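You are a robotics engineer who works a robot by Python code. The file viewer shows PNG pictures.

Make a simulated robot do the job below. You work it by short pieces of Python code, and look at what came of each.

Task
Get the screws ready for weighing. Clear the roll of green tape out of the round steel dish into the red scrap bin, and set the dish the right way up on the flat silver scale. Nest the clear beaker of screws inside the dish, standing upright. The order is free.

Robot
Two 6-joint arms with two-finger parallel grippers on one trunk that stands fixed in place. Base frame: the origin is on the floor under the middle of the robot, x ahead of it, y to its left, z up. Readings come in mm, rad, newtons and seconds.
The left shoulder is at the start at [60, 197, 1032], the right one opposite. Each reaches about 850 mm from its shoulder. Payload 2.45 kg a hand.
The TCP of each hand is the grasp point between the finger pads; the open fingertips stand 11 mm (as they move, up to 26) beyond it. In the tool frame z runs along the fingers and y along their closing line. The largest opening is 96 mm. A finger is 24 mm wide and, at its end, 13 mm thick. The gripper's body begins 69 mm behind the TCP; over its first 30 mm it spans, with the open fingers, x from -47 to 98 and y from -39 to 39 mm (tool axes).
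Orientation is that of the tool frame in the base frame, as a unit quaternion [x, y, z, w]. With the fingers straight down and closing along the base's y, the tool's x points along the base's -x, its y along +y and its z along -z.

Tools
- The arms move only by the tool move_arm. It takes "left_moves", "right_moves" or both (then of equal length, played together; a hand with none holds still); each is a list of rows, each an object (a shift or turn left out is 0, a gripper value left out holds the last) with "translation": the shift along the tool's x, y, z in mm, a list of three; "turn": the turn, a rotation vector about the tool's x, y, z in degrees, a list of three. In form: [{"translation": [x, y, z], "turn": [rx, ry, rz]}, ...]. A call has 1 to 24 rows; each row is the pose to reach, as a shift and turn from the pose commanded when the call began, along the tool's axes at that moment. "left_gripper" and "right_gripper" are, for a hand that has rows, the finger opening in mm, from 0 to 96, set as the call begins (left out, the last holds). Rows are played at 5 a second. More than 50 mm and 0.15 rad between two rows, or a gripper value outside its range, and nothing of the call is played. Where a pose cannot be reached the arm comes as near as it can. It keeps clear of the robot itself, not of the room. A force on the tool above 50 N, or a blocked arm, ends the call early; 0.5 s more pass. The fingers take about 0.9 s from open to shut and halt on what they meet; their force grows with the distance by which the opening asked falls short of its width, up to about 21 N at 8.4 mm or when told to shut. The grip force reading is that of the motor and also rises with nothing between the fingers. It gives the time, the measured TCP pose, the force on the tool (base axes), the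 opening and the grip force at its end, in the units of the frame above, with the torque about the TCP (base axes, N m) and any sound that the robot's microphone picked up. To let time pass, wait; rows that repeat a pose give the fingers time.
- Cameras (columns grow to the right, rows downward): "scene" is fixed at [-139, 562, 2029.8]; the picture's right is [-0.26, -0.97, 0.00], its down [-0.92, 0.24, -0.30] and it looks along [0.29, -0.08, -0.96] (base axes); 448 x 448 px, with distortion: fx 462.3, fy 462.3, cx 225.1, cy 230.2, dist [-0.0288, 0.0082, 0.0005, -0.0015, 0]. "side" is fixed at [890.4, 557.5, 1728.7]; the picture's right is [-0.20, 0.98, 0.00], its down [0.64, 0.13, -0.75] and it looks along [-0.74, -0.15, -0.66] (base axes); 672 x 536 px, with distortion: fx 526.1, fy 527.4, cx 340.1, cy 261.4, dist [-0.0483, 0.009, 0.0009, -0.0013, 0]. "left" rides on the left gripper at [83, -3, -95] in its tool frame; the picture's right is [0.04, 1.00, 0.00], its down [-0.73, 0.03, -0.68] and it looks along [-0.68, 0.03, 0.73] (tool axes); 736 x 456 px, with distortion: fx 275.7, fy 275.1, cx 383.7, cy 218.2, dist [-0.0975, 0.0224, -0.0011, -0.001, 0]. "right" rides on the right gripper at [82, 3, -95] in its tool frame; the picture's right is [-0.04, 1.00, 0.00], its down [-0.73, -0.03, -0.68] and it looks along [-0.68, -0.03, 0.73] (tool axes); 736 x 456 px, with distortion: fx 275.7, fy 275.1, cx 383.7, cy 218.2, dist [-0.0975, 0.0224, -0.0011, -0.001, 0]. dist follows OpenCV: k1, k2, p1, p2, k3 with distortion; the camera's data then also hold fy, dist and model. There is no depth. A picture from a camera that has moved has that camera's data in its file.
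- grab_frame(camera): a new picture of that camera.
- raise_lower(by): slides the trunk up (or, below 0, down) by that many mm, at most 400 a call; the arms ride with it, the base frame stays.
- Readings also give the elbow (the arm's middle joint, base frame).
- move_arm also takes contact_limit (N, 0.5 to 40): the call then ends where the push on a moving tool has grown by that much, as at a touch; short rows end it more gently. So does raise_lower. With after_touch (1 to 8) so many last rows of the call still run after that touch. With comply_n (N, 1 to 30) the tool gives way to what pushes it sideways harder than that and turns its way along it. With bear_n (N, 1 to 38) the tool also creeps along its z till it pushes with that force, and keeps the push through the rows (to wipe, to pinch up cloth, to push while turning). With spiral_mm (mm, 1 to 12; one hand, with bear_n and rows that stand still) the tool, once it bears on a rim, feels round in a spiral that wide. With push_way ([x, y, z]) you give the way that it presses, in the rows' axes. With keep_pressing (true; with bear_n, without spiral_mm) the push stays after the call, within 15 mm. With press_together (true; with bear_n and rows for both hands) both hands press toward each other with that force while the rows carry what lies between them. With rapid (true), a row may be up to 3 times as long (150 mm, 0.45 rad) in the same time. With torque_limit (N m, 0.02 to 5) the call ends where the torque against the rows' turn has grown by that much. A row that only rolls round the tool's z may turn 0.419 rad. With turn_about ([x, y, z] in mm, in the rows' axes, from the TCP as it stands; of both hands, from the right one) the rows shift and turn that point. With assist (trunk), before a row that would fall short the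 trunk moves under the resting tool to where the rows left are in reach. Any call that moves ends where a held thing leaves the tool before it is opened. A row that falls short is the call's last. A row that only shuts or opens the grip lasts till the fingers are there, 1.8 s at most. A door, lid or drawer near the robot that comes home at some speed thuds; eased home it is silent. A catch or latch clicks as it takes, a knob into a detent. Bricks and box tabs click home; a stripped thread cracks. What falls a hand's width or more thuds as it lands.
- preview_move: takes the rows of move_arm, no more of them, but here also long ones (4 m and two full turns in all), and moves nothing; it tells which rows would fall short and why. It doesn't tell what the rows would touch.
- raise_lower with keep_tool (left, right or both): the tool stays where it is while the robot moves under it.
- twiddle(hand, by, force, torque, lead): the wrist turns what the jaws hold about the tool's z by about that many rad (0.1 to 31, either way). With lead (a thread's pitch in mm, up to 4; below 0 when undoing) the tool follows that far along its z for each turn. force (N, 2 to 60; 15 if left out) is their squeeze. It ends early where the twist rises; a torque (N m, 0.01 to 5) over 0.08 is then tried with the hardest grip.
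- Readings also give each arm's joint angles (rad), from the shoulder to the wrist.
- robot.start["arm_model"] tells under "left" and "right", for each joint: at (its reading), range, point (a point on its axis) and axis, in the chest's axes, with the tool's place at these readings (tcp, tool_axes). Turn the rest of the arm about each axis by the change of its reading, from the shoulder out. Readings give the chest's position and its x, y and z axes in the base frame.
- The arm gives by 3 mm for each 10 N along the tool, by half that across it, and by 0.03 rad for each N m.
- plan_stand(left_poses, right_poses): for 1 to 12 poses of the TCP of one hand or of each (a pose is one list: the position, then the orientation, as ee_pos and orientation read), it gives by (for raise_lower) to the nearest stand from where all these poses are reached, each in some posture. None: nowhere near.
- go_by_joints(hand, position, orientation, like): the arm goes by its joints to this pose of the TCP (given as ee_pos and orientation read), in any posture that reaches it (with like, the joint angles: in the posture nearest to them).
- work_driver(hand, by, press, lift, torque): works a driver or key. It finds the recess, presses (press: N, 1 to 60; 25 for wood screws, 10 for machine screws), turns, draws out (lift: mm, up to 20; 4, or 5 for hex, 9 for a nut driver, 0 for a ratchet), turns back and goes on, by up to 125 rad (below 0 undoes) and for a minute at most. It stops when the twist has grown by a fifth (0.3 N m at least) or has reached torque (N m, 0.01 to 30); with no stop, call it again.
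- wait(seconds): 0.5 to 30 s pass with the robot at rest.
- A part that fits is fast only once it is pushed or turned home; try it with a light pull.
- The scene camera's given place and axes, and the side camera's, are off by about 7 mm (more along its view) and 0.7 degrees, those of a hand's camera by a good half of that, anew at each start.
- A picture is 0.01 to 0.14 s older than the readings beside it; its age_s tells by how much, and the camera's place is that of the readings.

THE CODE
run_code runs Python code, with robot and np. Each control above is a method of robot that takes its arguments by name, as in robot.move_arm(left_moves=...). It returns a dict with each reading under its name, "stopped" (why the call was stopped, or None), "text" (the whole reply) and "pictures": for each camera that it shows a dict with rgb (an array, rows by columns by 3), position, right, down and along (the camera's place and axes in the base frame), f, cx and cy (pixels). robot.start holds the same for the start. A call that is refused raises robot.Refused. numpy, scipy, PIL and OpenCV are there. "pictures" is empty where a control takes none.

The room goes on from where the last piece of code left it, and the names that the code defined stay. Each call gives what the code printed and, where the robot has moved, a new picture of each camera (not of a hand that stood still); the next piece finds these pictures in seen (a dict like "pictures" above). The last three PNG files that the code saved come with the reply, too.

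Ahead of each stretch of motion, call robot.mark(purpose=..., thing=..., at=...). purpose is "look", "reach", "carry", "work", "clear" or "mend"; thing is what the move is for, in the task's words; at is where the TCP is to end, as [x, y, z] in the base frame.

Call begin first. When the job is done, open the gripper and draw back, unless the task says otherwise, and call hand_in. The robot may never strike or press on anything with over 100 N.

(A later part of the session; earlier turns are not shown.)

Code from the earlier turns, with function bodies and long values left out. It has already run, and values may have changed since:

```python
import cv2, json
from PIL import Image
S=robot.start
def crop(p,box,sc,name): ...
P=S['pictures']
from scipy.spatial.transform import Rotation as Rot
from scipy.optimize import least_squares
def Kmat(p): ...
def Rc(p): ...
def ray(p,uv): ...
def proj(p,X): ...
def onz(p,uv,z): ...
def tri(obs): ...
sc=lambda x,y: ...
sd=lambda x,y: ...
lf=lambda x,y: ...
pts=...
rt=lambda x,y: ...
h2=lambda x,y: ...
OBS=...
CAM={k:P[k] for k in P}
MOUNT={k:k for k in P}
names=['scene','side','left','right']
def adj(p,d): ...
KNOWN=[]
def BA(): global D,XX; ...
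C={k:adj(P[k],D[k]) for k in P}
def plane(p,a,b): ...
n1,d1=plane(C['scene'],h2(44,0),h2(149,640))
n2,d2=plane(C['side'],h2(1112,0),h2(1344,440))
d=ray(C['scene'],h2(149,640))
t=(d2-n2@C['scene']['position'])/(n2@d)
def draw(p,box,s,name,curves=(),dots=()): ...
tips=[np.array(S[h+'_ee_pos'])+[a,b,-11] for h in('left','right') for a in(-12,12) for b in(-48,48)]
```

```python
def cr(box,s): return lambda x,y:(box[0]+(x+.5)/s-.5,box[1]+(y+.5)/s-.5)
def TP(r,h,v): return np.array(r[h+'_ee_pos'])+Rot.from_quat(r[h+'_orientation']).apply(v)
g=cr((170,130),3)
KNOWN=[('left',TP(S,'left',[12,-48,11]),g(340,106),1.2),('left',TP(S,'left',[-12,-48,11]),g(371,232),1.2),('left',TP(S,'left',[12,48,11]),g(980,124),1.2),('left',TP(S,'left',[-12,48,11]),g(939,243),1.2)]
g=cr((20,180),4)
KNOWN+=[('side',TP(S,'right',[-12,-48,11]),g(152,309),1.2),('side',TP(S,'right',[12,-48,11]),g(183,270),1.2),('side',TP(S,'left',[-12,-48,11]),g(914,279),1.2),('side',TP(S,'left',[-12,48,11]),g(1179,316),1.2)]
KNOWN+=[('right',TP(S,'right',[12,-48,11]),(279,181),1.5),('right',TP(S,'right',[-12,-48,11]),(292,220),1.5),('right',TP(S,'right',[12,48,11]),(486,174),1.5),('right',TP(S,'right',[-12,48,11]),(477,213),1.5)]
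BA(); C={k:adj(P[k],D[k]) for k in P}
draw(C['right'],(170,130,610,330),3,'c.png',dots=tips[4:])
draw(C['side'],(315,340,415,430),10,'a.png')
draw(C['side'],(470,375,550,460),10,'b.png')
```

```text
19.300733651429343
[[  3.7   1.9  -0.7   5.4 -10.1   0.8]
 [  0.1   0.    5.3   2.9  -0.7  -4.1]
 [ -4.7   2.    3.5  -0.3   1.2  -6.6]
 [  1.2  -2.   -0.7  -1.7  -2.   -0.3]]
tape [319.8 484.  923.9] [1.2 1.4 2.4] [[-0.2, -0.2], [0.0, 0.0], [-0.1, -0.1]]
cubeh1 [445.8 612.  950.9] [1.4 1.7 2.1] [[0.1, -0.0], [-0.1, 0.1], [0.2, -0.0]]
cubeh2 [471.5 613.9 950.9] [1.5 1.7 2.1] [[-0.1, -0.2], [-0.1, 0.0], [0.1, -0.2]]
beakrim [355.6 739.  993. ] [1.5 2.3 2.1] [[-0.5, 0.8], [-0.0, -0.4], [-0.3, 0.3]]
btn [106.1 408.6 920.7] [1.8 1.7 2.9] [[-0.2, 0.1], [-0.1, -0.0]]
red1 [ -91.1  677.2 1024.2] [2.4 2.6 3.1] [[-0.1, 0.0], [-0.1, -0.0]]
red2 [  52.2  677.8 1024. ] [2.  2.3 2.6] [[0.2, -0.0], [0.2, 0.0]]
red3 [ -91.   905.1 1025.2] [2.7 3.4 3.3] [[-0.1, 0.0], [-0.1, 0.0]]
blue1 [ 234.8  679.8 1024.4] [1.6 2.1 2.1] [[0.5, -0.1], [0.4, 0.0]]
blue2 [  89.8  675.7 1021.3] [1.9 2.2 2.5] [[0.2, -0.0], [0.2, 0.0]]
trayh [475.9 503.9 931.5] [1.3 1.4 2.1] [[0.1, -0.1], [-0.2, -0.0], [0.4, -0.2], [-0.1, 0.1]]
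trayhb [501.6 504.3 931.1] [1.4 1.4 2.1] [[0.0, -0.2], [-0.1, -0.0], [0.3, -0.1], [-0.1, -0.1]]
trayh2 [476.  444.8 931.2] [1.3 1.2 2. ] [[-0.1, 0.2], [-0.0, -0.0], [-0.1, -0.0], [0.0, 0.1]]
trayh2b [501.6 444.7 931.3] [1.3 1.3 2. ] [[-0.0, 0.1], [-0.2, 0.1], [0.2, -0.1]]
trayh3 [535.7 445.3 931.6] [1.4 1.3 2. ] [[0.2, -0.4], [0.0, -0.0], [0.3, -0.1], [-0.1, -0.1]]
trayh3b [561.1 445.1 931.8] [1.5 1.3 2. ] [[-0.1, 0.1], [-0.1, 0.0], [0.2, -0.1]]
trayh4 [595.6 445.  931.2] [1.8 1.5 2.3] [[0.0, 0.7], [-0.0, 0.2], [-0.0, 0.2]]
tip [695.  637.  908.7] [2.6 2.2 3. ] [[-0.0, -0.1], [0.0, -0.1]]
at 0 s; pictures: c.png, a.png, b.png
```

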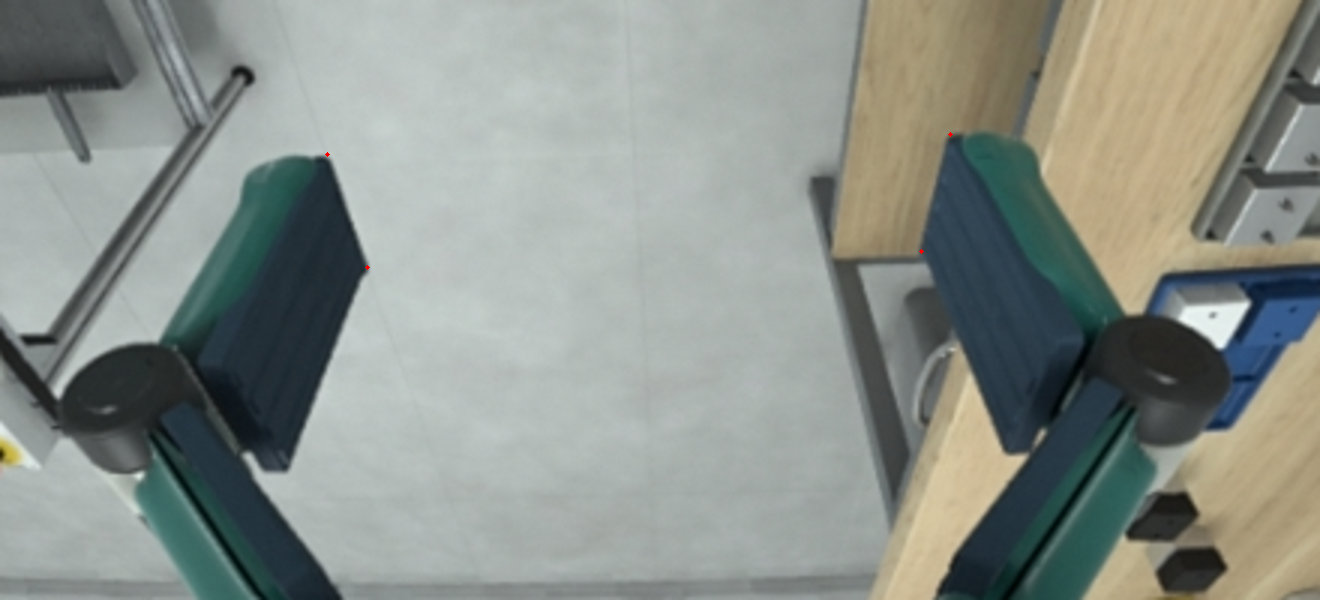

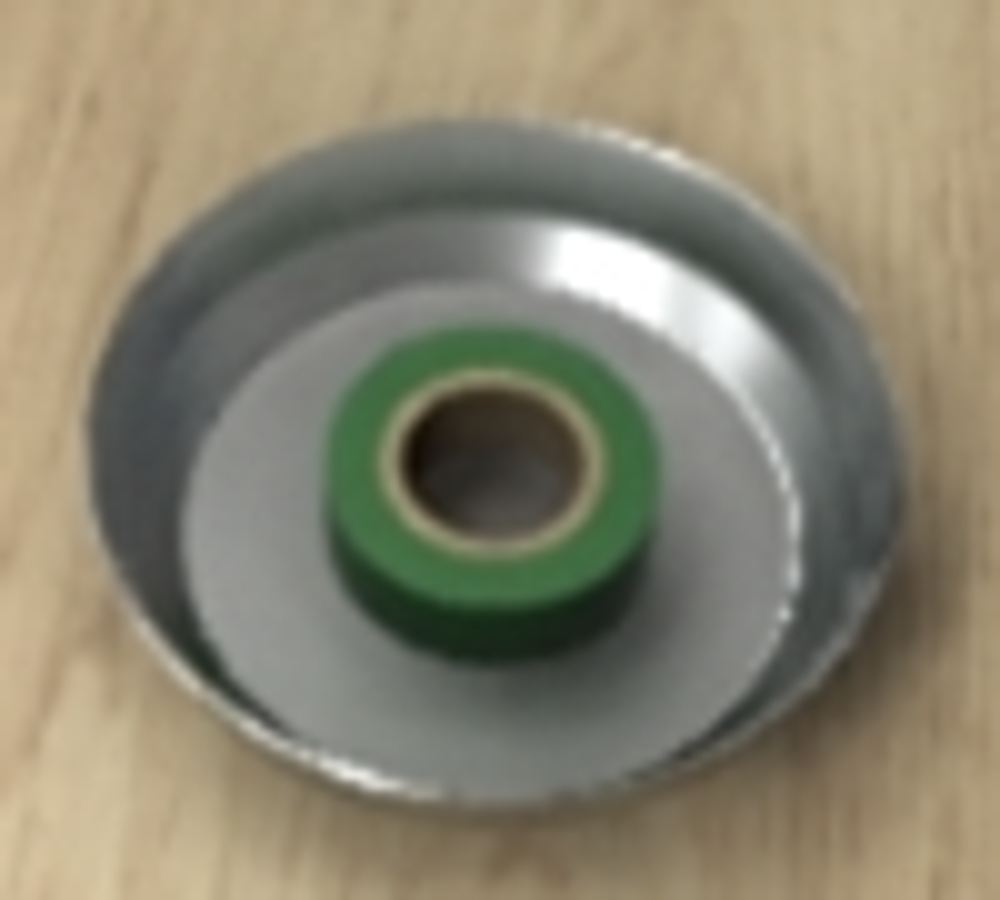

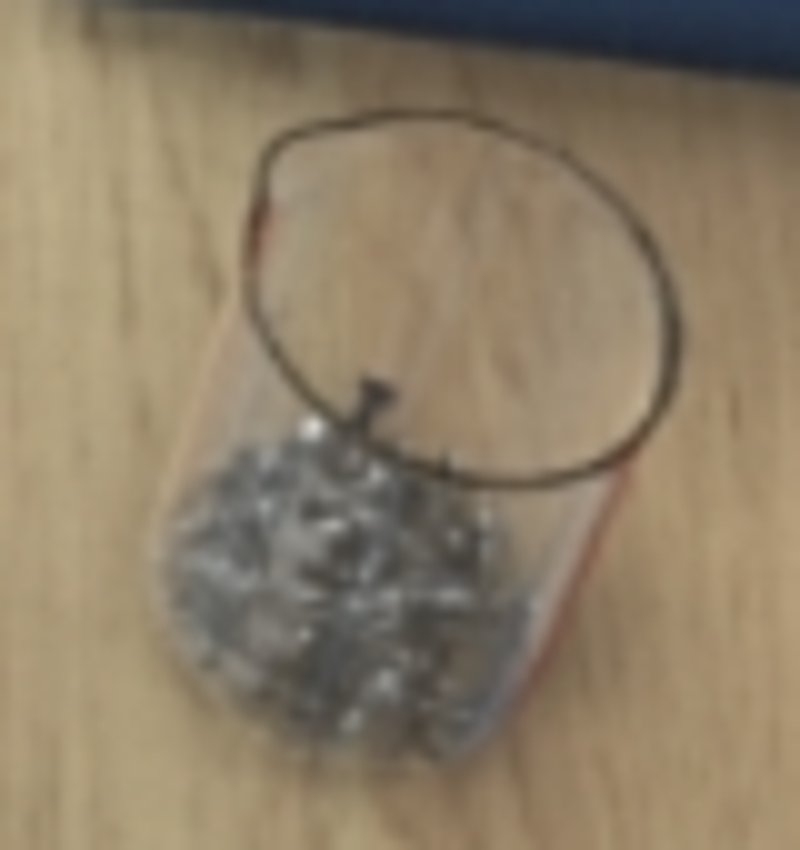

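```python
def circ(c,r,n=72):
    a=np.linspace(0,2*np.pi,n); return np.c_[c[0]+r*np.cos(a),c[1]+r*np.sin(a),np.full(n,c[2])]
def fitc(obs,x0,z=None):
    def res(v):
        r=[]
        for p,uv in obs:
            X=onz(p,np.array(uv),v[2] if z is None else z); r+=list(np.hypot(X[:,0]-v[0],X[:,1]-v[1])-v[3])
        return r
    o=least_squares(res,x0); return o.x,round(float(np.std(o.fun)),2)
ga=cr((315,340),10); gb=cr((470,375),10)
L=lambda f,l:[f(*a) for a in l]
dr=[(C['side'],L(ga,[(85,440),(130,280),(270,160),(480,114),(680,153),(840,295),(908,480),(840,670),(660,785),(480,810),(290,765),(140,635)])),
(C['scene'],L(sc,[(618,250),(733,142),(848,245),(733,356),(650,173),(815,172),(815,322),(650,323)])),
(C['left'],L(lf,[(78,160),(110,20),(120,290),(260,360),(400,308),(490,190),(521,80)])),
(C['right'],L(rt,[(655,230),(680,130),(755,5),(680,305),(770,337),(900,303)]))]
print('dish rim',fitc(dr,[320,484,930,73]))
df=[(C['side'],L(ga,[(182,540),(240,385),(350,305),(480,282),(640,315),(750,410),(795,540),(750,690),(240,690)])),(C['left'],L(lf,[(120,130),(160,5),(160,250),(265,295),(380,230),(436,100)])),(C['scene'],L(sc,[(648,265),(822,262),(735,182),(735,345)]))]
print('dish floor',fitc(df,[320,484,905,55]))
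dm=[(C['side'],L(ga,[(170,370),(300,255),(480,210),(650,245),(790,370)]))]
for z in(910,913,916):print('dish mid',z,fitc(dm,[320,484,905,55],z))
tp=[(C['side'],L(ga,[(328,465),(494,322),(662,465),(494,608),(375,365),(612,365),(612,565),(375,565)])),(C['left'],L(lf,[(203,140),(305,30),(383,115),(280,233)])),(C['scene'],L(sc,[(686,252),(780,252),(733,207)]))]
print('tape',fitc(tp,[320,484,924,29]))
br=[(C['side'],L(gb,[(430,115),(560,152),(650,245),(676,350),(630,450),(510,487),(380,448),(280,360),(250,280)])),(C['left'],L(lf,[(932,410),(985,465),(1080,425),(1145,350),(1160,300),(1120,258),(960,345)])),(C['scene'],L(sc,[(250,250),(305,197),(350,215),(290,301),(265,213),(262,285)]))]
print('beaker rim',fitc(br,[355,740,993,35]))
for nm,f,l in(('scene',sc,[(628,572),(953,482),(1040,738),(688,834),(936,533),(935,570),(958,665)]),('side',sd,[(408,372),(98,330),(145,174),(423,207)])):
    print(nm,onz(C[nm],np.array(L(f,l)),920.7))
print('table corner',tri([(C['scene'],h2(655,686)),(C['side'],h2(660,463))]))
print('can top',tri([(C['left'],lf(1230,765)),(C['side'],sd(925,765))]), onz(C['side'],sd(825,915),902))
print('wall',onz(C['scene'],h2(122,833),902),onz(C['side'],h2(1277,1065),902))
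cv=[circ([355.6,739,z],r) for z,r in((902,33),(993,35))]
draw(C['side'],(470,375,550,460),10,'a.png',cv);draw(C['left'],(585,35,705,125),8,'b.png',cv);draw(C['scene'],(70,160,130,220),12,'c.png',cv)
```

```text
dish rim (array([320. , 483.8, 931. ,  74.6]), 1.06)
dish floor (array([319.9, 483.8, 903.3,  57. ]), 0.67)
dish mid 910 (array([ 315.3,  482.7, 1982.9,   64.1]), 0.51)
dish mid 913 (array([317.4, 482.9, 921.7,  63.9]), 0.51)
dish mid 916 (array([319.5, 483.2, 938.6,  63.7]), 0.5)
tape (array([320. , 484.1, 924.9,  30.6]), 0.6)
beaker rim (array([357.1, 737.8, 994.2,  34.3]), 0.8)
scene [[130.9 597.7 920.7]
 [134.9 388.9 920.7]
 [-31.5 382.7 920.7]
 [-32.  599.8 920.7]
 [106.2 408.2 920.7]
 [ 83.8 415.3 920.7]
 [ 23.6 418.  920.7]]
side [[138.6 603.  920.7]
 [141.4 387.3 920.7]
 [-28.6 388.3 920.7]
 [-32.5 603.4 920.7]]
table corner (array([-147.8,  307.2,  899. ]), [array([-4.5,  1.5]), array([-4.3, -1.2])])
can top (array([ 467.2,  841.8, 1065.4]), [array([ 0.1, -0. ]), array([-0.,  0.])]) [462.  845.8 902. ]
wall [-145.9  935.5  902. ] [488.4 937.4 902. ]
at 0 s; pictures: a.png, b.png, c.png
```

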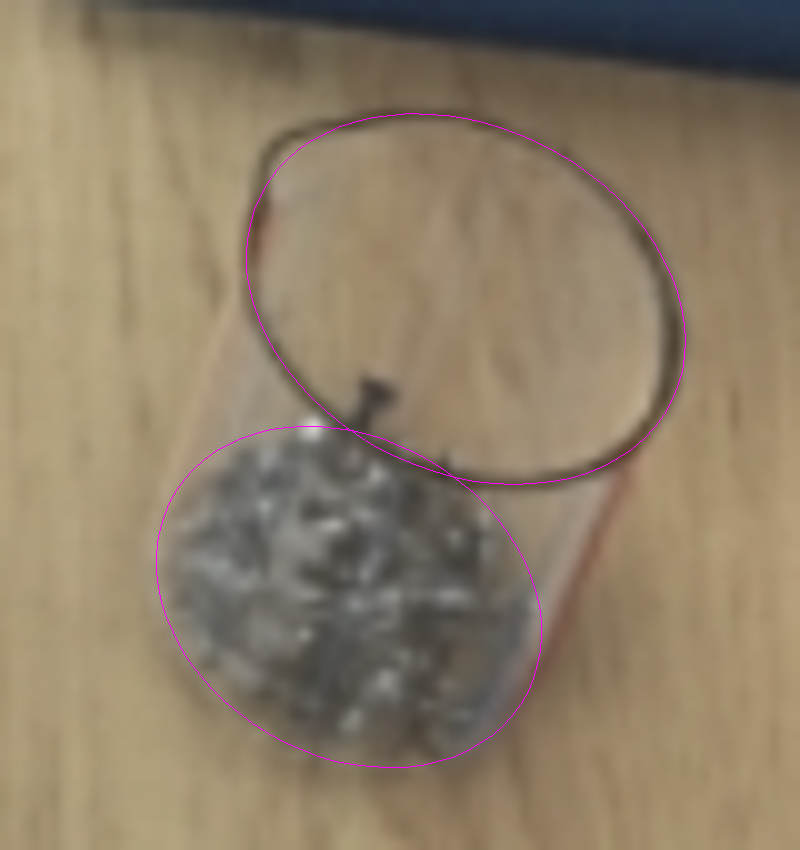

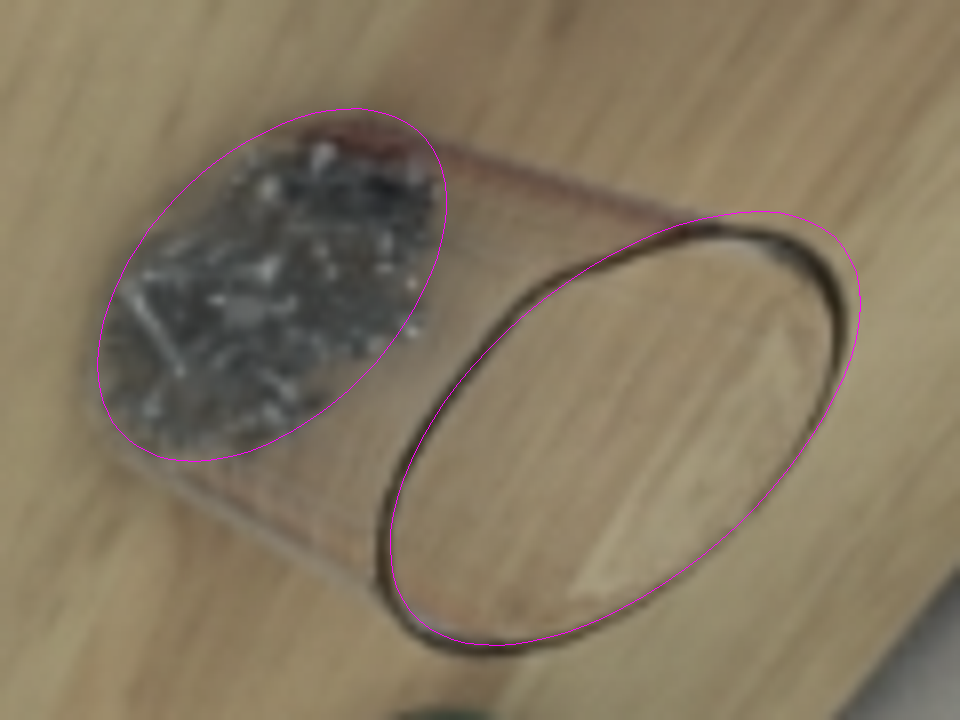

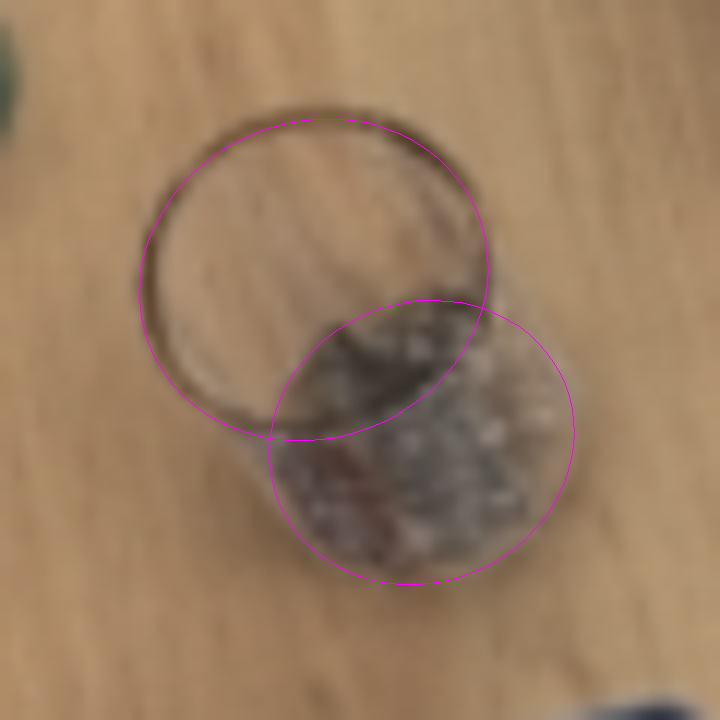

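```python
from scipy.spatial.transform import Slerp
R0=Rot.from_quat([0,1,0,0])
def ori(yaw,roll=0,pitch=0): return Rot.from_euler('z',yaw,degrees=True)*R0*Rot.from_euler('x',roll,degrees=True)*Rot.from_euler('y',pitch,degrees=True)
CMD=[np.array(S['left_ee_pos']),Rot.from_quat(S['left_orientation'])]
def path(wps,step=42,astep=.125,blend=40,nmin=3,start=None):
    st=start or CMD
    ps=[st[0]]+[np.array(w[0],float) for w in wps]; rs=[st[1]]+[w[1] for w in wps]
    s=np.r_[0,np.cumsum([max(np.linalg.norm(ps[i+1]-ps[i]),(rs[i].inv()*rs[i+1]).magnitude()/astep*step,1e-3) for i in range(len(wps))])]
    sl=Slerp(s,Rot.concatenate(rs)); ps=np.array(ps); T=s[-1]
    n=nmin
    while True:
        v=np.minimum(1,np.minimum((np.arange(n)+.8)/2.5,(n-np.arange(n)-.4)/3))
        if v.sum()*step>=T: break
        n+=1
    u=np.cumsum(v)/v.sum()*T; out=[]
    for t in u:
        t=min(t,T); b=min(blend,t,T-t); tt=np.clip(t+np.linspace(-b,b,21),0,T)
        out.append((np.array([np.interp(tt,s,ps[:,k]).mean() for k in range(3)]),sl(tt).mean()))
    return out
def rows(poses):
    return [{'translation':CMD[1].inv().apply(p-CMD[0]).tolist(),'turn':(CMD[1].inv()*r).as_rotvec(degrees=True).tolist()} for p,r in poses]
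def show(r):
    print('stopped',r['stopped'],'t',r['time_s'])
    for k in('left_ee_pos','left_orientation','left_contact_force','left_ft_torque','left_finger_gap','left_grip_force','left_joint angles','left_elbow','chest position'): print(' ',k,r.get(k))
    print([l for l in r['text'].split('\n') if not l.startswith(('left_','right_','chest','trunk','time_s'))])
def play(poses,grip=None,**kw):
    global last
    if grip is not None: kw['left_gripper']=grip
    last=robot.move_arm(left_moves=rows(poses),**kw)
    if last['stopped']: CMD[:]=[np.array(last['left_ee_pos']),Rot.from_quat(last['left_orientation'])]
    else: CMD[:]=list(poses[-1])
    show(last); print('cmd',CMD[0]); return last
print(ori(90,27).as_matrix().round(2).tolist())
plan=[([320,484,1010],ori(55)),([320,484,930],ori(55)),([320,484,1090],ori(55)),([-20,805,1090],ori(90)),([-20,805,932],ori(90)),([-20,805,1090],ori(90)),
([400,484,1000],ori(90,-27)),([392,484,935],ori(90,-27)),([392,484,1000],ori(90,-27)),([125,505,1000],ori(90,-27)),([125,505,955],ori(90,-27)),([357,738,1090],ori(60)),([357,738,978],ori(60)),([53,505,1080],ori(90)),([53,505,1000],ori(90))]
print(robot.preview_move(left_moves=rows([(np.array(p,float),r) for p,r in plan]))['text'])
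print(robot.plan_stand(left_poses=[list(map(float,p))+r.as_quat().tolist() for p,r in plan[3:]])['text'])
```

```text
[[-0.0, -0.89, 0.45], [-1.0, 0.0, -0.0], [-0.0, -0.45, -0.89]]
left hand would fall short: row 4, 5, 6, 7, 12, 13 (row 4: the arm is stretched; short by 75.0 mm and 0.105 rad; another posture of the arm reaches the last pose; with assist the robot looks for a place from which the rows are in reach)
by: None
at 0 s; pictures: scene, side
```

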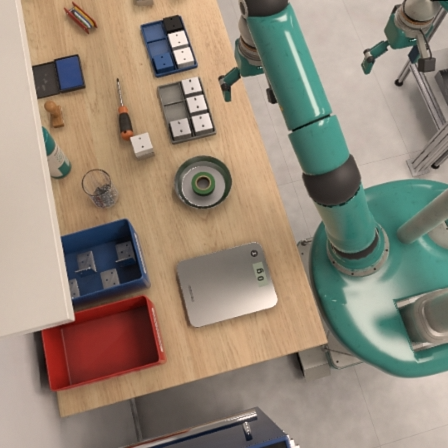

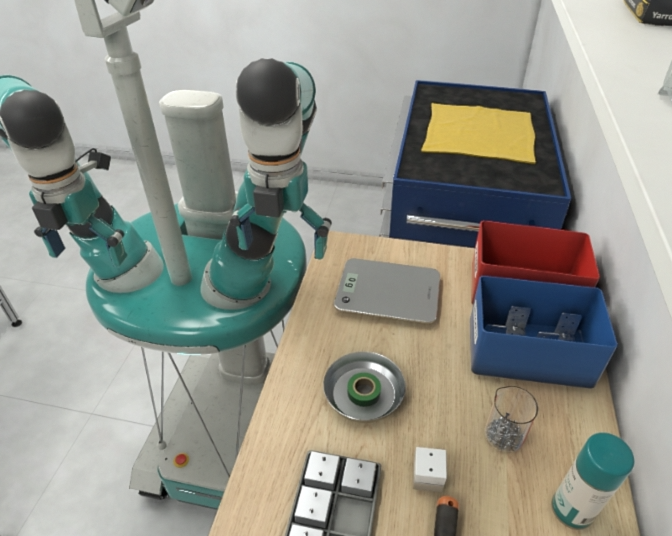

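```python
AM=S['arm_model']['left']; CH=np.array(S['chest position'])
def fk(q):
    R=Rot.identity(); t=np.zeros(3); pts=[]
    for i in range(7):
        p=np.array(AM['point'][i]); pts.append(R.apply(p)+t+CH)
        r=Rot.from_rotvec(np.array(AM['axis'][i])*(q[i]-AM['at'][i]))
        t=t+R.apply(p-r.apply(p)); R=R*r
    return R.apply(AM['tcp'])+t+CH, R*Rot.from_matrix(np.array(AM['tool_axes']).T), pts
IDX=[0,1,3,4,5,6]; RG=np.array(AM['range'])[IDX]; RG[2,0]=.25
def ik(p,R,q0):
    def full(v): q=np.zeros(7); q[IDX]=v; return q
    def res(v):
        a,b,_=fk(full(v)); return np.r_[a-p,200*(b.inv()*R).as_rotvec()]
    o=least_squares(res,np.clip(np.array(q0)[IDX],RG[:,0]+1e-4,RG[:,1]-1e-4),bounds=(RG[:,0],RG[:,1])); return full(o.x),np.linalg.norm(o.fun)
def chk(plan,q=None):
    q=q if q is not None else S['left_joint angles']
    for p,r in plan:
        q,e=ik(np.array(p,float),r,q); pts=fk(q)[2]
        print(np.array(p),q.round(2).tolist(),round(e,1),'elb',pts[3],'wr',pts[5])
print(ori(90,0,-15).as_matrix().round(2).tolist())
plan=[([320,484,1010],ori(50,0,-15)),([320,484,930],ori(50,0,-15)),([250,530,1060],ori(60,0,-15)),([0,630,1085],ori(90,0,-15)),([-20,730,1085],ori(90,0,-15)),([-20,825,1000],ori(90,0,-15)),([-20,830,932],ori(90,0,-15)),([-20,730,1085],ori(90,0,-15)),
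([400,484,1000],ori(90,-27)),([392,484,935],ori(90,-27)),([125,505,1000],ori(90,-27)),([125,505,955],ori(90,-27)),([345,717,1045],ori(60,0,-20)),([357,738,978],ori(60,0,-20)),([250,540,1060],ori(60,0,-20)),([53,505,1060],ori(60,0,-20)),([53,505,1000],ori(60,0,-20)),([53,505,1000],ori(90,0,-20))]
chk(plan)
g=cr((200,20),5); g2=cr((20,180),4)
def tool(h,X): return Rot.from_quat(S[h+'_orientation']).inv().apply(X-np.array(S[h+'_ee_pos']))
X,e=tri([(C['scene'],g(1134,223)),(C['side'],h2(201,319))]); print('cam box',tool('right',X),e)
for uv in[(1098,259),(1172,252),(1178,192),(1095,196)]: print(tool('right',onz(C['scene'],g(*uv),X[2])))
X,e=tri([(C['left'],cr((170,130),3)(1205,345)),(C['scene'],g(120,333))]); print('knuckle',tool('left',X),e)
print(tool('left',onz(C['side'],g2(1247,172),X[2])),tool('left',onz(C['side'],g2(838,165),X[2])))
draw(C['side'],(460,210,620,310),8,'a.png'); draw(C['scene'],(30,285,180,400),8,'b.png')
```

```text
[[-0.0, -1.0, 0.0], [-0.97, 0.0, 0.26], [-0.26, 0.0, -0.97]]
[ 320  484 1010] [0.63, -0.11, 0.0, 2.06, -0.48, 0.77, 0.49] 0.0 elb [  58.4  311.7 1348.8] wr [ 283.2  440.  1224.1]
[320 484 930] [0.7, 0.03, 0.0, 2.2, -0.64, 0.5, 0.64] 0.0 elb [  94.3  339.1 1335.6] wr [ 283.2  440.  1144.1]
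[ 250  530 1060] [0.85, -0.24, 0.0, 1.96, -0.34, 0.91, 0.32] 0.0 elb [  31.3  281.3 1356.9] wr [ 221.4  480.3 1274.1]
[   0  630 1085] [1.8, -0.15, 0.0, 1.7, 0.15, 1.0, -0.27] 0.0 elb [  63.7  297.7 1353.5] wr [   0.1  572.7 1299.1]
[ -20  730 1085] [1.79, 0.17, 0.0, 1.21, 0.14, 1.17, -0.24] 0.0 elb [  40.1  391.7 1306.4] wr [ -19.9  672.7 1299.1]
[ -20  825 1000] [1.74, 0.58, 0.0, 0.74, 0.1, 1.22, -0.17] 0.0 elb [  24.7  483.9 1205.5] wr [ -19.9  767.7 1214.1]
[-20 830 932] [1.73, 0.63, 0.0, 0.88, 0.11, 1.03, -0.18] 0.0 elb [  24.6  492.3 1190.7] wr [ -19.9  772.7 1146.1]
[ -20  730 1085] [1.79, 0.17, 0.0, 1.21, 0.14, 1.17, -0.24] 0.0 elb [  40.1  391.7 1306.4] wr [ -19.9  672.7 1299.1]
[ 400  484 1000] [0.45, 0.54, 0.0, 1.21, -0.5, 1.69, 1.22] 0.0 elb [ 242.2  372.3 1255. ] wr [ 500.7  484.  1197.4]
[392 484 935] [0.5, 0.58, 0.0, 1.36, -0.51, 1.51, 1.27] 0.0 elb [ 247.4  382.4 1242.3] wr [ 492.7  484.  1132.4]
[ 125  505 1000] [0.95, -0.08, 0.0, 2.04, -0.61, 1.26, 0.92] 0.0 elb [  64.8  319.  1346. ] wr [ 225.7  505.  1197.4]
[125 505 955] [0.98, -0.0, 0.0, 2.11, -0.65, 1.12, 0.99] 0.0 elb [  79.6  339.7 1336.6] wr [ 225.7  505.  1152.4]
[ 345  717 1045] [0.96, 0.35, 0.0, 1.13, -0.24, 1.03, 0.12] 0.0 elb [ 145.4  414.8 1274.7] wr [ 307.2  651.3 1253.2]
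[357 738 978] [0.99, 0.47, 0.0, 1.13, -0.24, 0.9, 0.11] 0.0 elb [ 161.7  438.9 1243.7] wr [ 319.2  672.3 1186.2]
[ 250  540 1060] [0.87, -0.26, 0.0, 2.01, -0.37, 0.8, 0.33] 0.0 elb [  26.5  274.3 1358.1] wr [ 212.2  474.3 1268.2]
[  53  505 1060] [1.87, -0.52, 0.0, 2.22, 0.45, 0.89, -1.04] 0.0 elb [  99.5  182.6 1366.1] wr [  15.2  439.3 1268.2]
[  53  505 1000] [1.83, -0.43, 0.0, 2.37, 0.54, 0.67, -1.16] 0.0 elb [  87.5  211.2 1367.4] wr [  15.2  439.3 1208.2]
[  53  505 1000] [1.62, -0.47, 0.0, 2.41, 0.06, 0.51, -0.09] 0.0 elb [  65.5  191.1 1368.7] wr [  53.1  429.2 1208.2]
cam box [  90.3    2.9 -108. ] [array([-0.5,  0.4]), array([-0.6, -0.3])]
[ 101.    20.7 -108.1]
[ 104.8   -7.  -108.1]
[  81.2  -19.5 -108. ]
[  75.3   11.3 -108. ]
knuckle [  9.9  60.9 -34.6] [array([-2.5,  6.7]), array([-0.1,  1.4])]
[ 12.4  66.1 -34.6] [-10.3 -70.8 -34.4]
at 0 s; pictures: a.png, b.png
```

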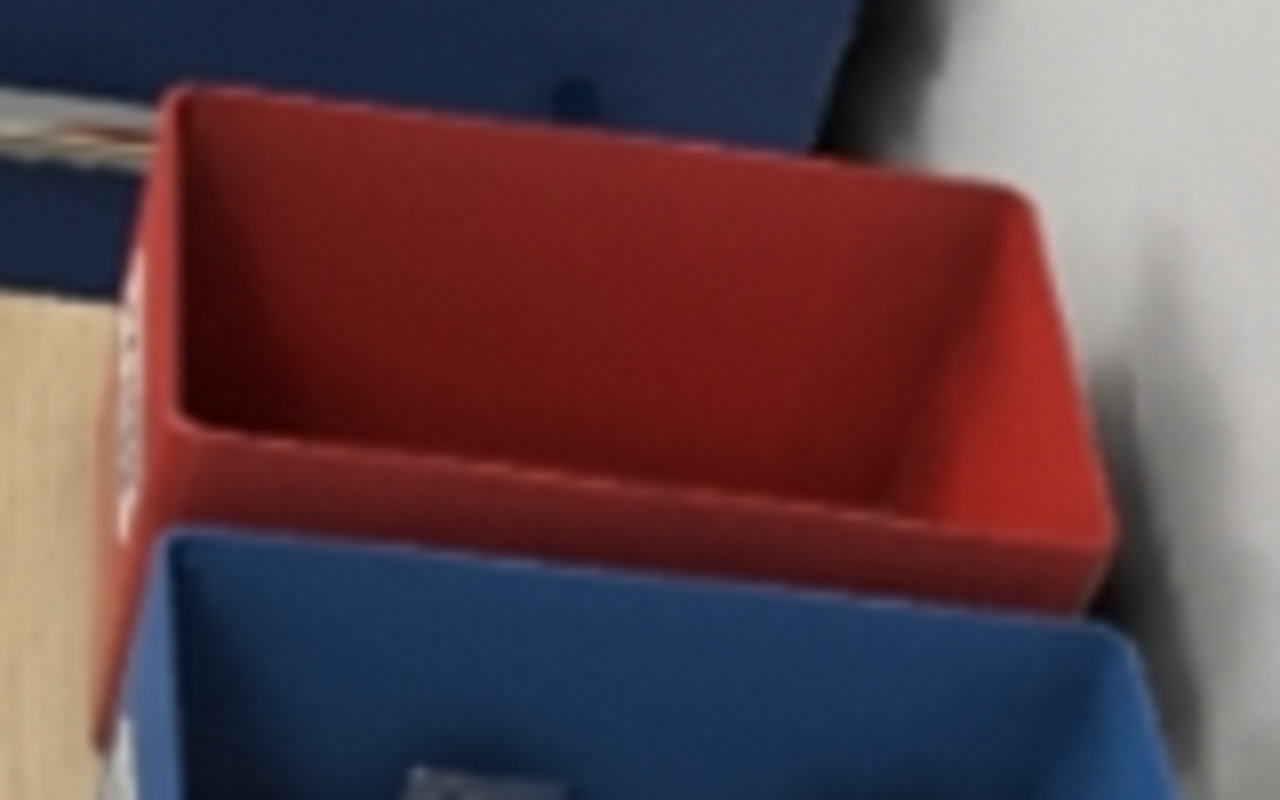

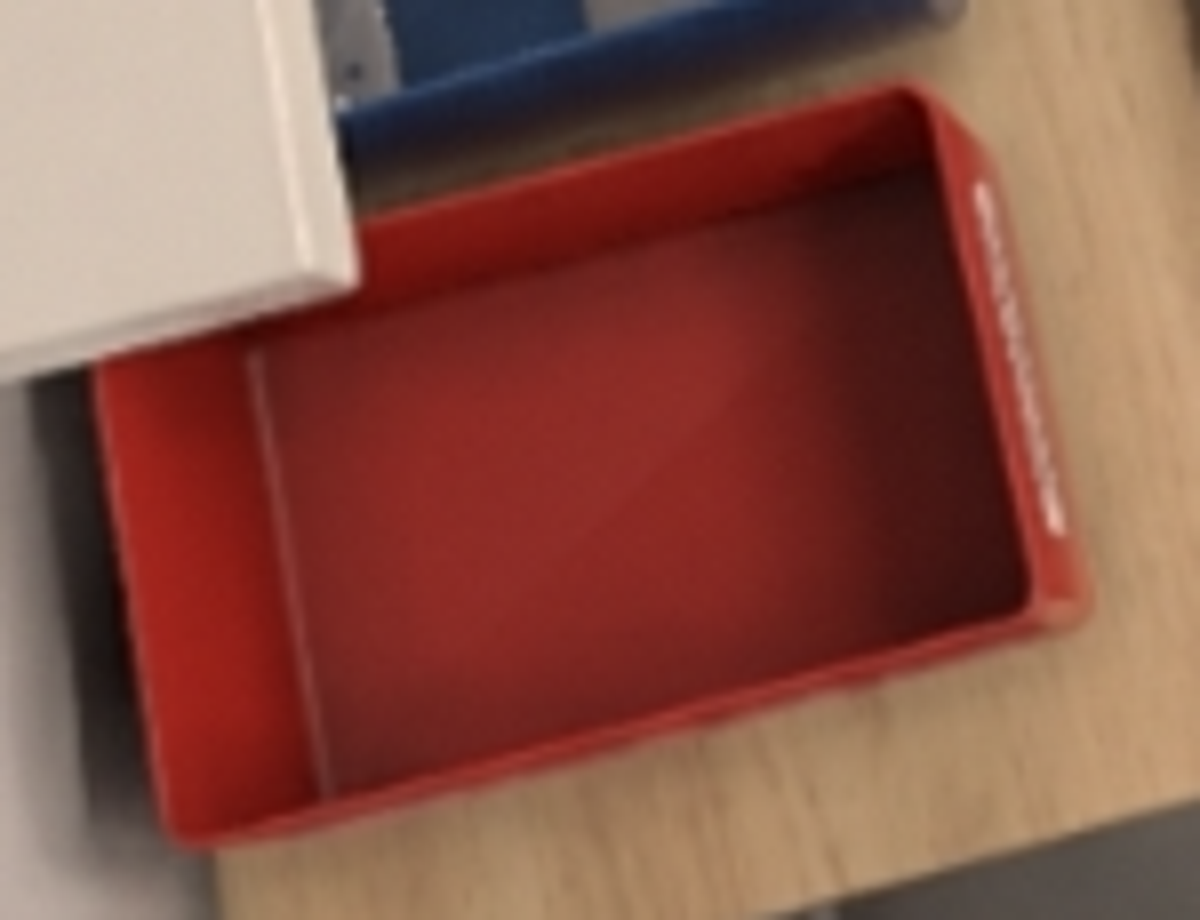

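```python
g=cr((30,285),8)
print('rim inner',onz(C['scene'],np.array(L(g,[(880,92),(400,220),(935,130),(1028,570),(990,620),(240,832),(165,800),(103,390)])),1024.3))
print('floor',onz(C['scene'],np.array(L(g,[(920,162),(400,303),(258,360),(326,790)])),904))
RT=ori(55,0,-12)
ps=path([([320,484,992],RT)],step=36)
pv=robot.preview_move(left_moves=rows(ps)); print(len(ps),pv['text'])
if 'fall short:' not in pv['text']:
    robot.mark(purpose='reach',thing='roll of green tape',at=[320,484,930])
    play(ps,80)
```

```text
rim inner [[  53.5  689.1 1024.3]
 [  52.7  821.2 1024.3]
 [  39.5  676.8 1024.3]
 [ -79.8  677.7 1024.3]
 [ -89.6  690.1 1024.3]
 [ -91.8  888.3 1024.3]
 [ -79.1  905.7 1024.3]
 [  28.4  905.5 1024.3]]
floor [[ 52.9 697.4 904. ]
 [ 51.5 856.9 904. ]
 [ 45.7 900.8 904. ]
 [-80.7 901.7 904. ]]
11 every row is in reach
stopped None t 2.8
  left_ee_pos [322.3, 486.3, 993.7]
  left_orientation [-0.458, 0.883, 0.048, 0.092]
  left_contact_force [0.4, 1.1, 0.1]
  left_ft_torque [0.03, -0.01, 0.0]
  left_finger_gap 79.9
  left_grip_force 0.0
  left_joint angles [0.641, -0.052, 0.0, 2.037, -0.475, 0.791, 0.569]
  left_elbow [75.0, 324.5, 1346.1]
  chest position [0.5, 0.3, 1030.6]
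["left joints allow a turn about the tool's z of: [3.491, -2.443]"]
cmd [320. 484. 992.]
at 3 s; pictures: scene, left, side
```

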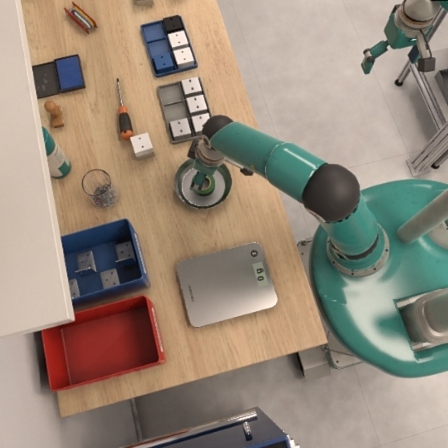

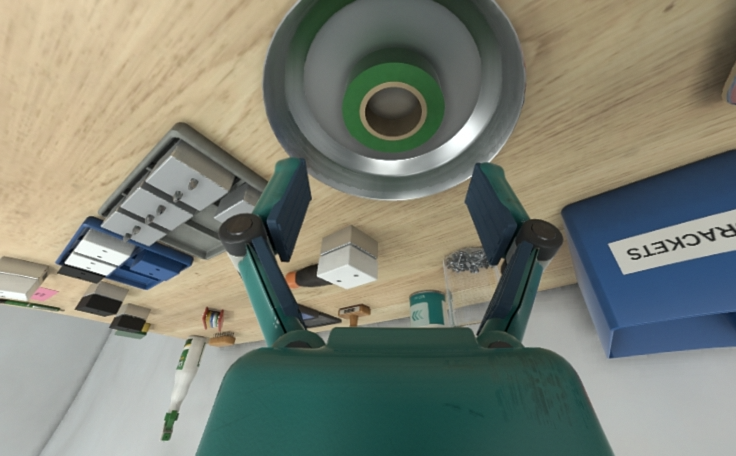

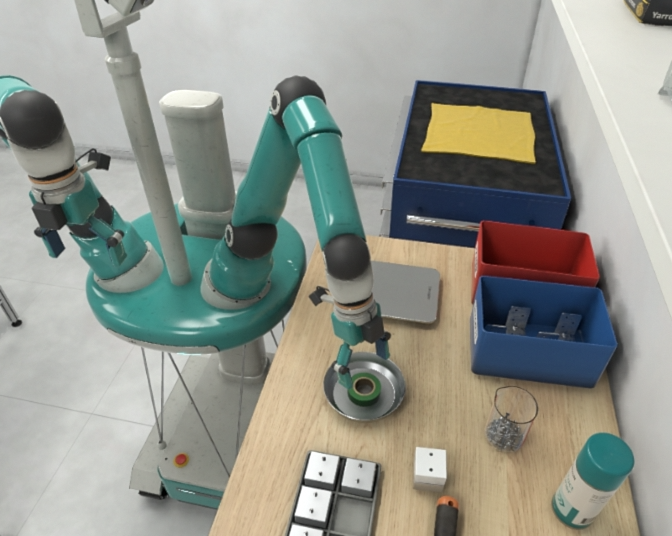

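```python
V1=dict(seen); r1=last
H1=adj(V1['left'],D['left'])
cv=[circ([320,483.8,931],74.6),circ([320,483.8,903.3],57),circ([320,484,924.9],30.6),circ([320,484,903.3],30.6)]
draw(H1,(250,0,540,215),4,'a.png',cv)
draw(H1,(250,0,540,215),4,'b.png')
draw(H1,(100,130,400,310),4,'c.png',dots=[XX[k] for k in XX if k.startswith(('cube','tray'))])
```

```text
at 3 s; pictures: a.png, b.png, c.png
```

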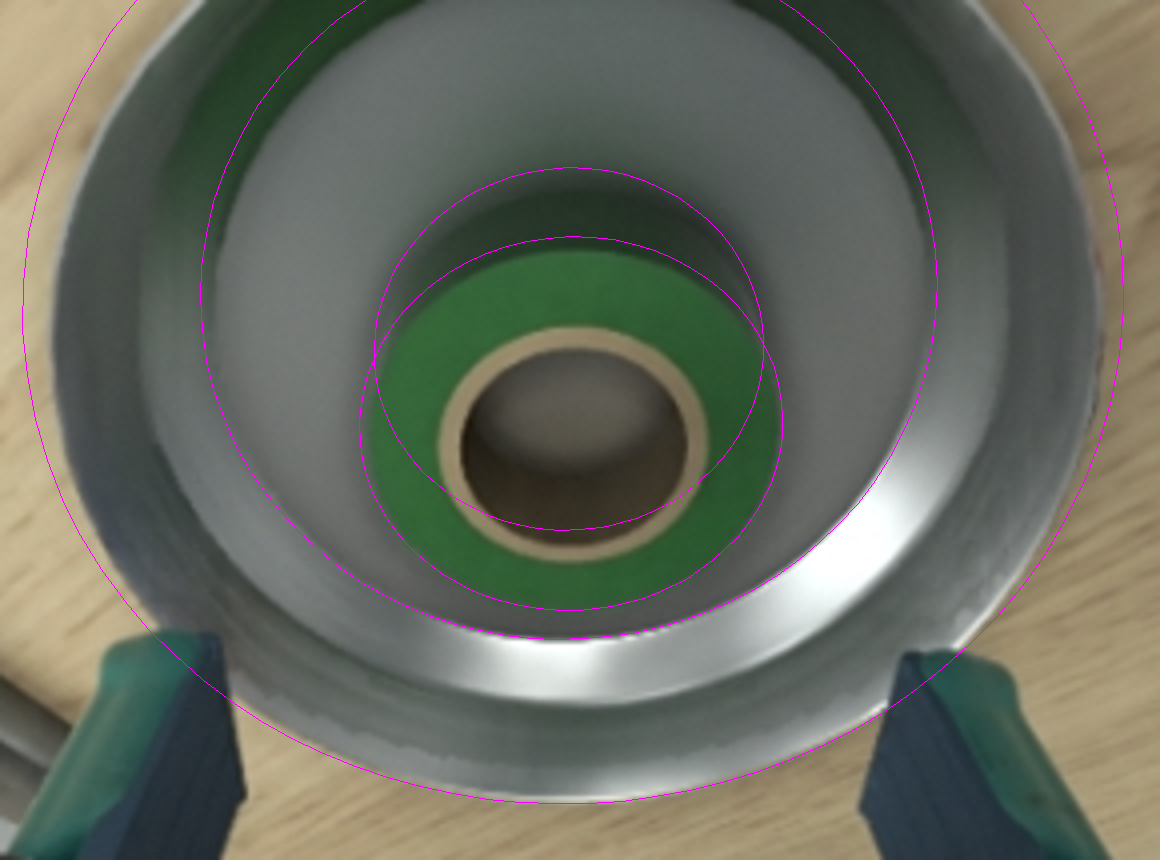

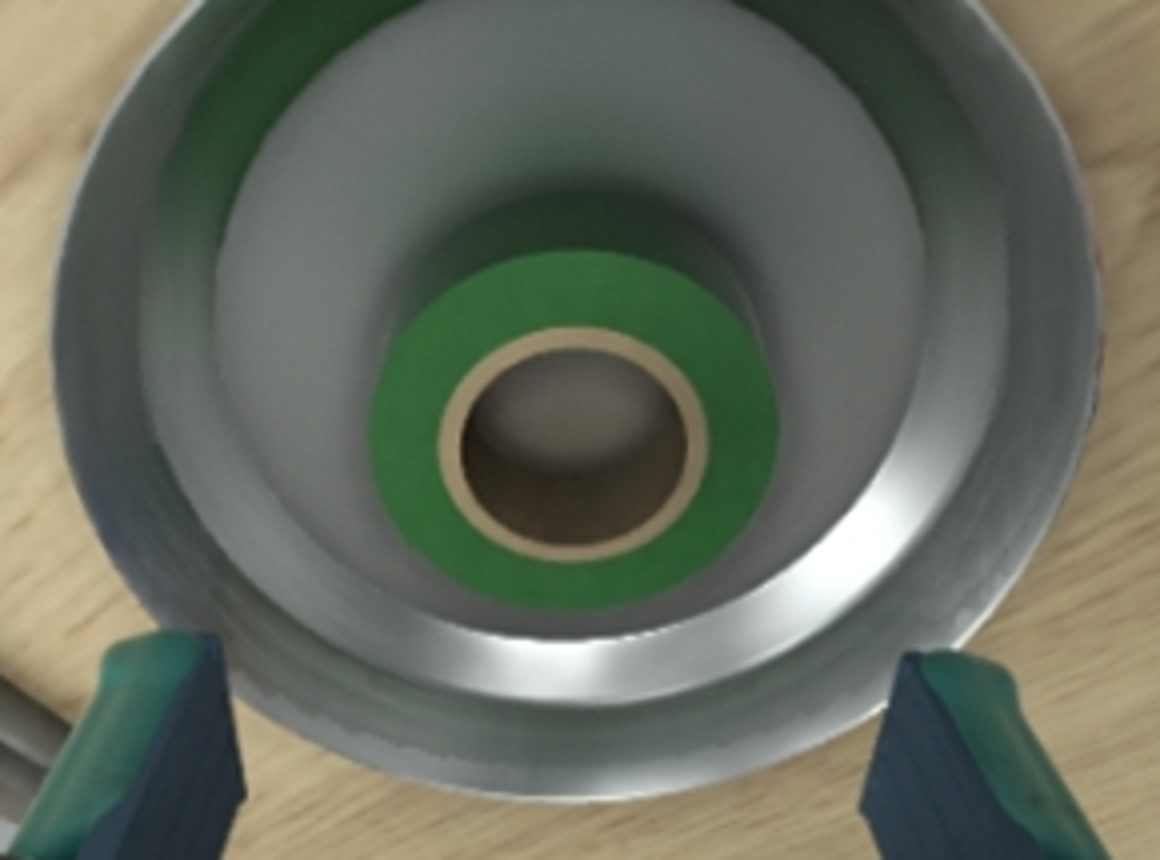

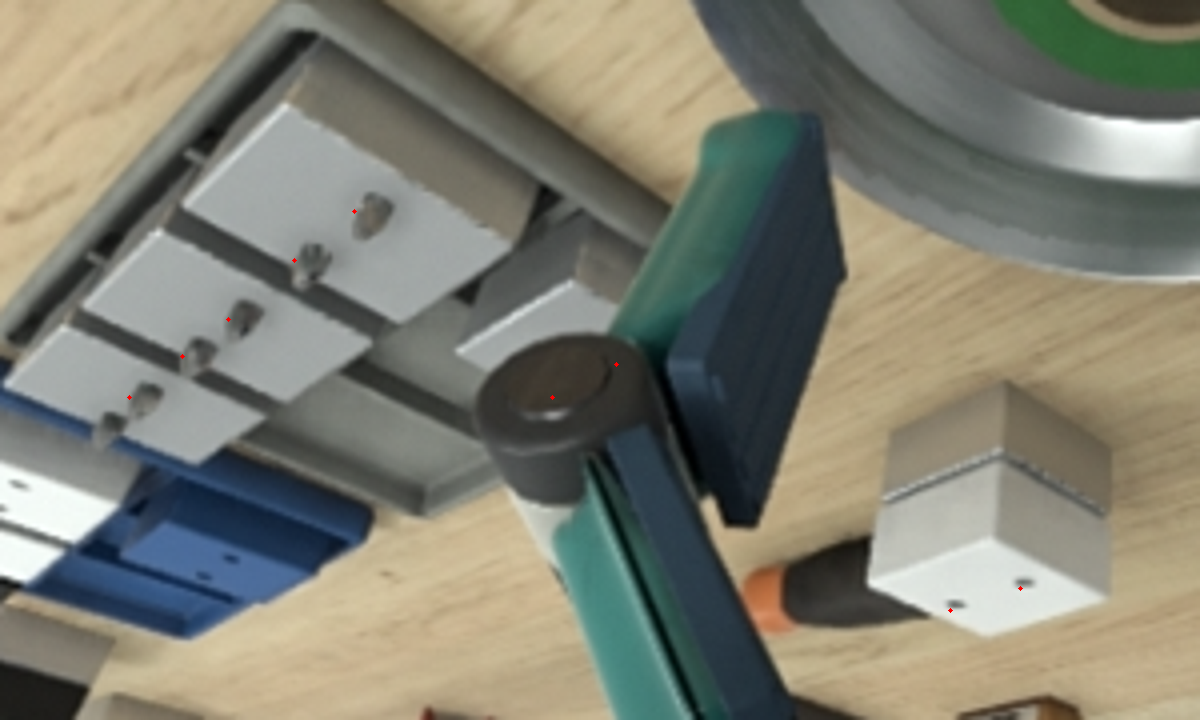

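```python
CAM['l1']=V1['left']; MOUNT['l1']='left'
g=cr((250,0),4); g2=cr((100,130),4)
OBS['tape'].append(('l1',g(573,451))); OBS['cubeh1'].append(('l1',g2(1023,582))); OBS['cubeh2'].append(('l1',g2(956,604)))
for k,uv in dict(trayh2=(371,214),trayh2b=(310,264),trayh3=(245,318),trayh3b=(198,357),trayh4=(145,401)).items(): OBS[k].append(('l1',g2(*uv)))
OBS.pop('beakrim')
nm=lambda obs:[([k for k in C if C[k] is p][0],uv) for p,uv in obs]
CIR={'rim':([320,484,930,74],nm(dr)+[('l1',L(g,[(52,340),(85,160),(192,2),(90,520),(300,740),(570,802),(850,728),(1040,530),(1105,310),(1065,130),(982,2)]))]),
'floor':([320,484,903,57],nm(df)+[('l1',L(g,[(216,300),(280,112),(415,2),(270,485),(400,600),(565,640),(760,585),(885,440),(926,280),(870,108),(738,2)]))]),
'mid':([320,484,915,64],nm(dm)+[('l1',L(g,[(140,320),(160,440),(270,600),(420,682),(580,705),(800,645),(930,525),(1008,300)]))]),
'tape':([320,484,924,30],nm(tp)+[('l1',L(g,[(369,430),(575,250),(779,430),(572,610),(430,305),(720,303),(718,558),(428,556)]))]),
'beak':([357,738,994,34],nm(br))}
def BA2():
    global D,XX,CC,C
    ks=list(OBS); X0=np.array([tri([(CAM[c],uv) for c,uv in OBS[k]])[0] for k in ks]); n=24+X0.size
    def res(v):
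        d=v[:24].reshape(4,6)*[1,1,1,.001,.001,.001]; X=v[24:n].reshape(-1,3); c4=v[n:].reshape(-1,4)
        C={c:adj(CAM[c],d[names.index(MOUNT[c])]) for c in CAM}
        r=[]
        for c in C:
            l=[(X[i],uv,.4) for i,k in enumerate(ks) for cc,uv in OBS[k] if cc==c]+[(a,b,s) for cc,a,b,s in KNOWN if cc==c]
            if l: r+=list(((proj(C[c],[a[0] for a in l])-[a[1] for a in l])/np.array([[a[2]] for a in l])).ravel())
        for w,(k,(x0,ob)) in zip(c4,CIR.items()):
            for c,uv in ob:
                Y=onz(C[c],np.array(uv),w[2]); s=np.linalg.norm(w[:3]-C[c]['position'])/C[c]['f']*.5
                r+=list((np.hypot(Y[:,0]-w[0],Y[:,1]-w[1])-w[3])/s)
        for i in range(4): r+=list(d[i]/((1 if i<2 else .55)*np.array([4,4,7,.008,.008,.008])))
        return np.array(r)
    o=least_squares(res,np.r_[np.zeros(24),X0.ravel(),np.ravel([v[0] for v in CIR.values()])],loss='soft_l1',f_scale=2,max_nfev=40)
    D=dict(zip(names,o.x[:24].reshape(4,6)*[1,1,1,.001,.001,.001])); XX=dict(zip(ks,o.x[24:n].reshape(-1,3))); CC=dict(zip(CIR,o.x[n:].reshape(-1,4)))
    C={c:adj(CAM[c],D[MOUNT[c]]) for c in CAM}
    print(o.cost); print(o.x[:24].reshape(4,6)); print(XX); print(CC)
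BA2()
# fingertip reach at this opening
Rt=Rot.from_quat(r1['left_orientation'])
for uv,y in(((219,634),-40),((247,797),-40),((903,653),40),((859,808),40)):
    o=Rt.inv().apply(C['l1']['position']-r1['left_ee_pos']); d=Rt.inv().apply(ray(C['l1'],g(*uv))); print(o+d*(y-o[1])/d[1])
print((CMD[1].inv()*Rt).as_rotvec(degrees=True))
```

```text
71.67973584209815
[[  3.    2.1  -5.7   6.9  -6.7  -3.9]
 [ -0.4  -3.9  -0.8   9.7  -4.9  -5.3]
 [ -5.1   2.    2.4   0.2  -1.7 -12.8]
 [  1.4  -2.1  -0.7  -0.4  -0.2   0.3]]
{'tape': array([321. , 487.9, 919.1]), 'cubeh1': array([448.6, 616.8, 947.3]), 'cubeh2': array([474.3, 618.7, 947.2]), 'btn': array([105.9, 413. , 915.3]), 'red1': array([ -92. ,  684.2, 1019.8]), 'red2': array([  52.5,  684.1, 1020.5]), 'red3': array([ -91.1,  914.2, 1021.5]), 'blue1': array([ 236.4,  685.5, 1021.9]), 'blue2': array([  90.4,  681.9, 1018. ]), 'trayh': array([478.5, 507.6, 927.4]), 'trayhb': array([504.4, 507.8, 927.1]), 'trayh2': array([478.4, 447.7, 927.3]), 'trayh2b': array([504.3, 447.5, 927.7]), 'trayh3': array([538.6, 448.1, 927.2]), 'trayh3b': array([564.2, 447.8, 927.9]), 'trayh4': array([599.1, 447.9, 927.6]), 'tip': array([699.6, 641.3, 904.7])}
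{'rim': array([321.3, 488.2, 926.5,  75.3]), 'floor': array([321.1, 488. , 897.9,  57.6]), 'mid': array([321.2, 488.3, 907.4,  67.3]), 'tape': array([321. , 488.1, 919.8,  31. ]), 'beak': array([359.5, 744.1, 992.4,  34.7])}
[ 15.4 -40.   15.8]
[ -7.7 -40.   15.4]
[11.8 40.  21.3]
[-12.2  40.   21.1]
[0.  0.1 0.2]
at 3 s; pictures: none, as the robot has not moved
```

```python
def sync(): CMD[:]=[np.array(last['left_ee_pos']),Rot.from_quat(last['left_orientation'])]
sync()
robot.mark(purpose='reach',thing='roll of green tape',at=[319,485,929])
play(path([([319,485,929],RT)],step=22))
V2=last['pictures']; r2=last
if not last['stopped'] and abs(last['left_contact_force'][2])<4:
    play([tuple(CMD)],52)
```

```text
stopped None t 5.0
  left_ee_pos [318.1, 485.0, 928.2]
  left_orientation [-0.46, 0.882, 0.049, 0.094]
  left_contact_force [0.1, -0.8, 0.9]
  left_ft_torque [0.02, 0.06, 0.01]
  left_finger_gap 79.9
  left_grip_force 0.1
  left_joint angles [0.705, 0.045, 0.0, 2.157, -0.586, 0.569, 0.677]
  left_elbow [100.5, 343.2, 1332.7]
  chest position [0.6, 0.3, 1030.6]
["left joints allow a turn about the tool's z of: [3.665, -2.269]"]
cmd [319. 485. 929.]
stopped None t 5.8
  left_ee_pos [318.1, 484.0, 929.8]
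  left_orientation [-0.46, 0.882, 0.049, 0.094]
  left_contact_force [0.5, -0.1, 0.9]
  left_ft_torque [-0.01, -0.01, 0.0]
  left_finger_gap 61.7
  left_grip_force 18.6
  left_joint angles [0.703, 0.045, 0.0, 2.154, -0.586, 0.574, 0.677]
  left_elbow [97.4, 344.5, 1335.9]
  chest position [0.6, 0.3, 1030.6]
["left joints allow a turn about the tool's z of: [3.665, -2.269]"]
cmd [319. 485. 929.]
at 6 s; pictures: scene, left, side
```

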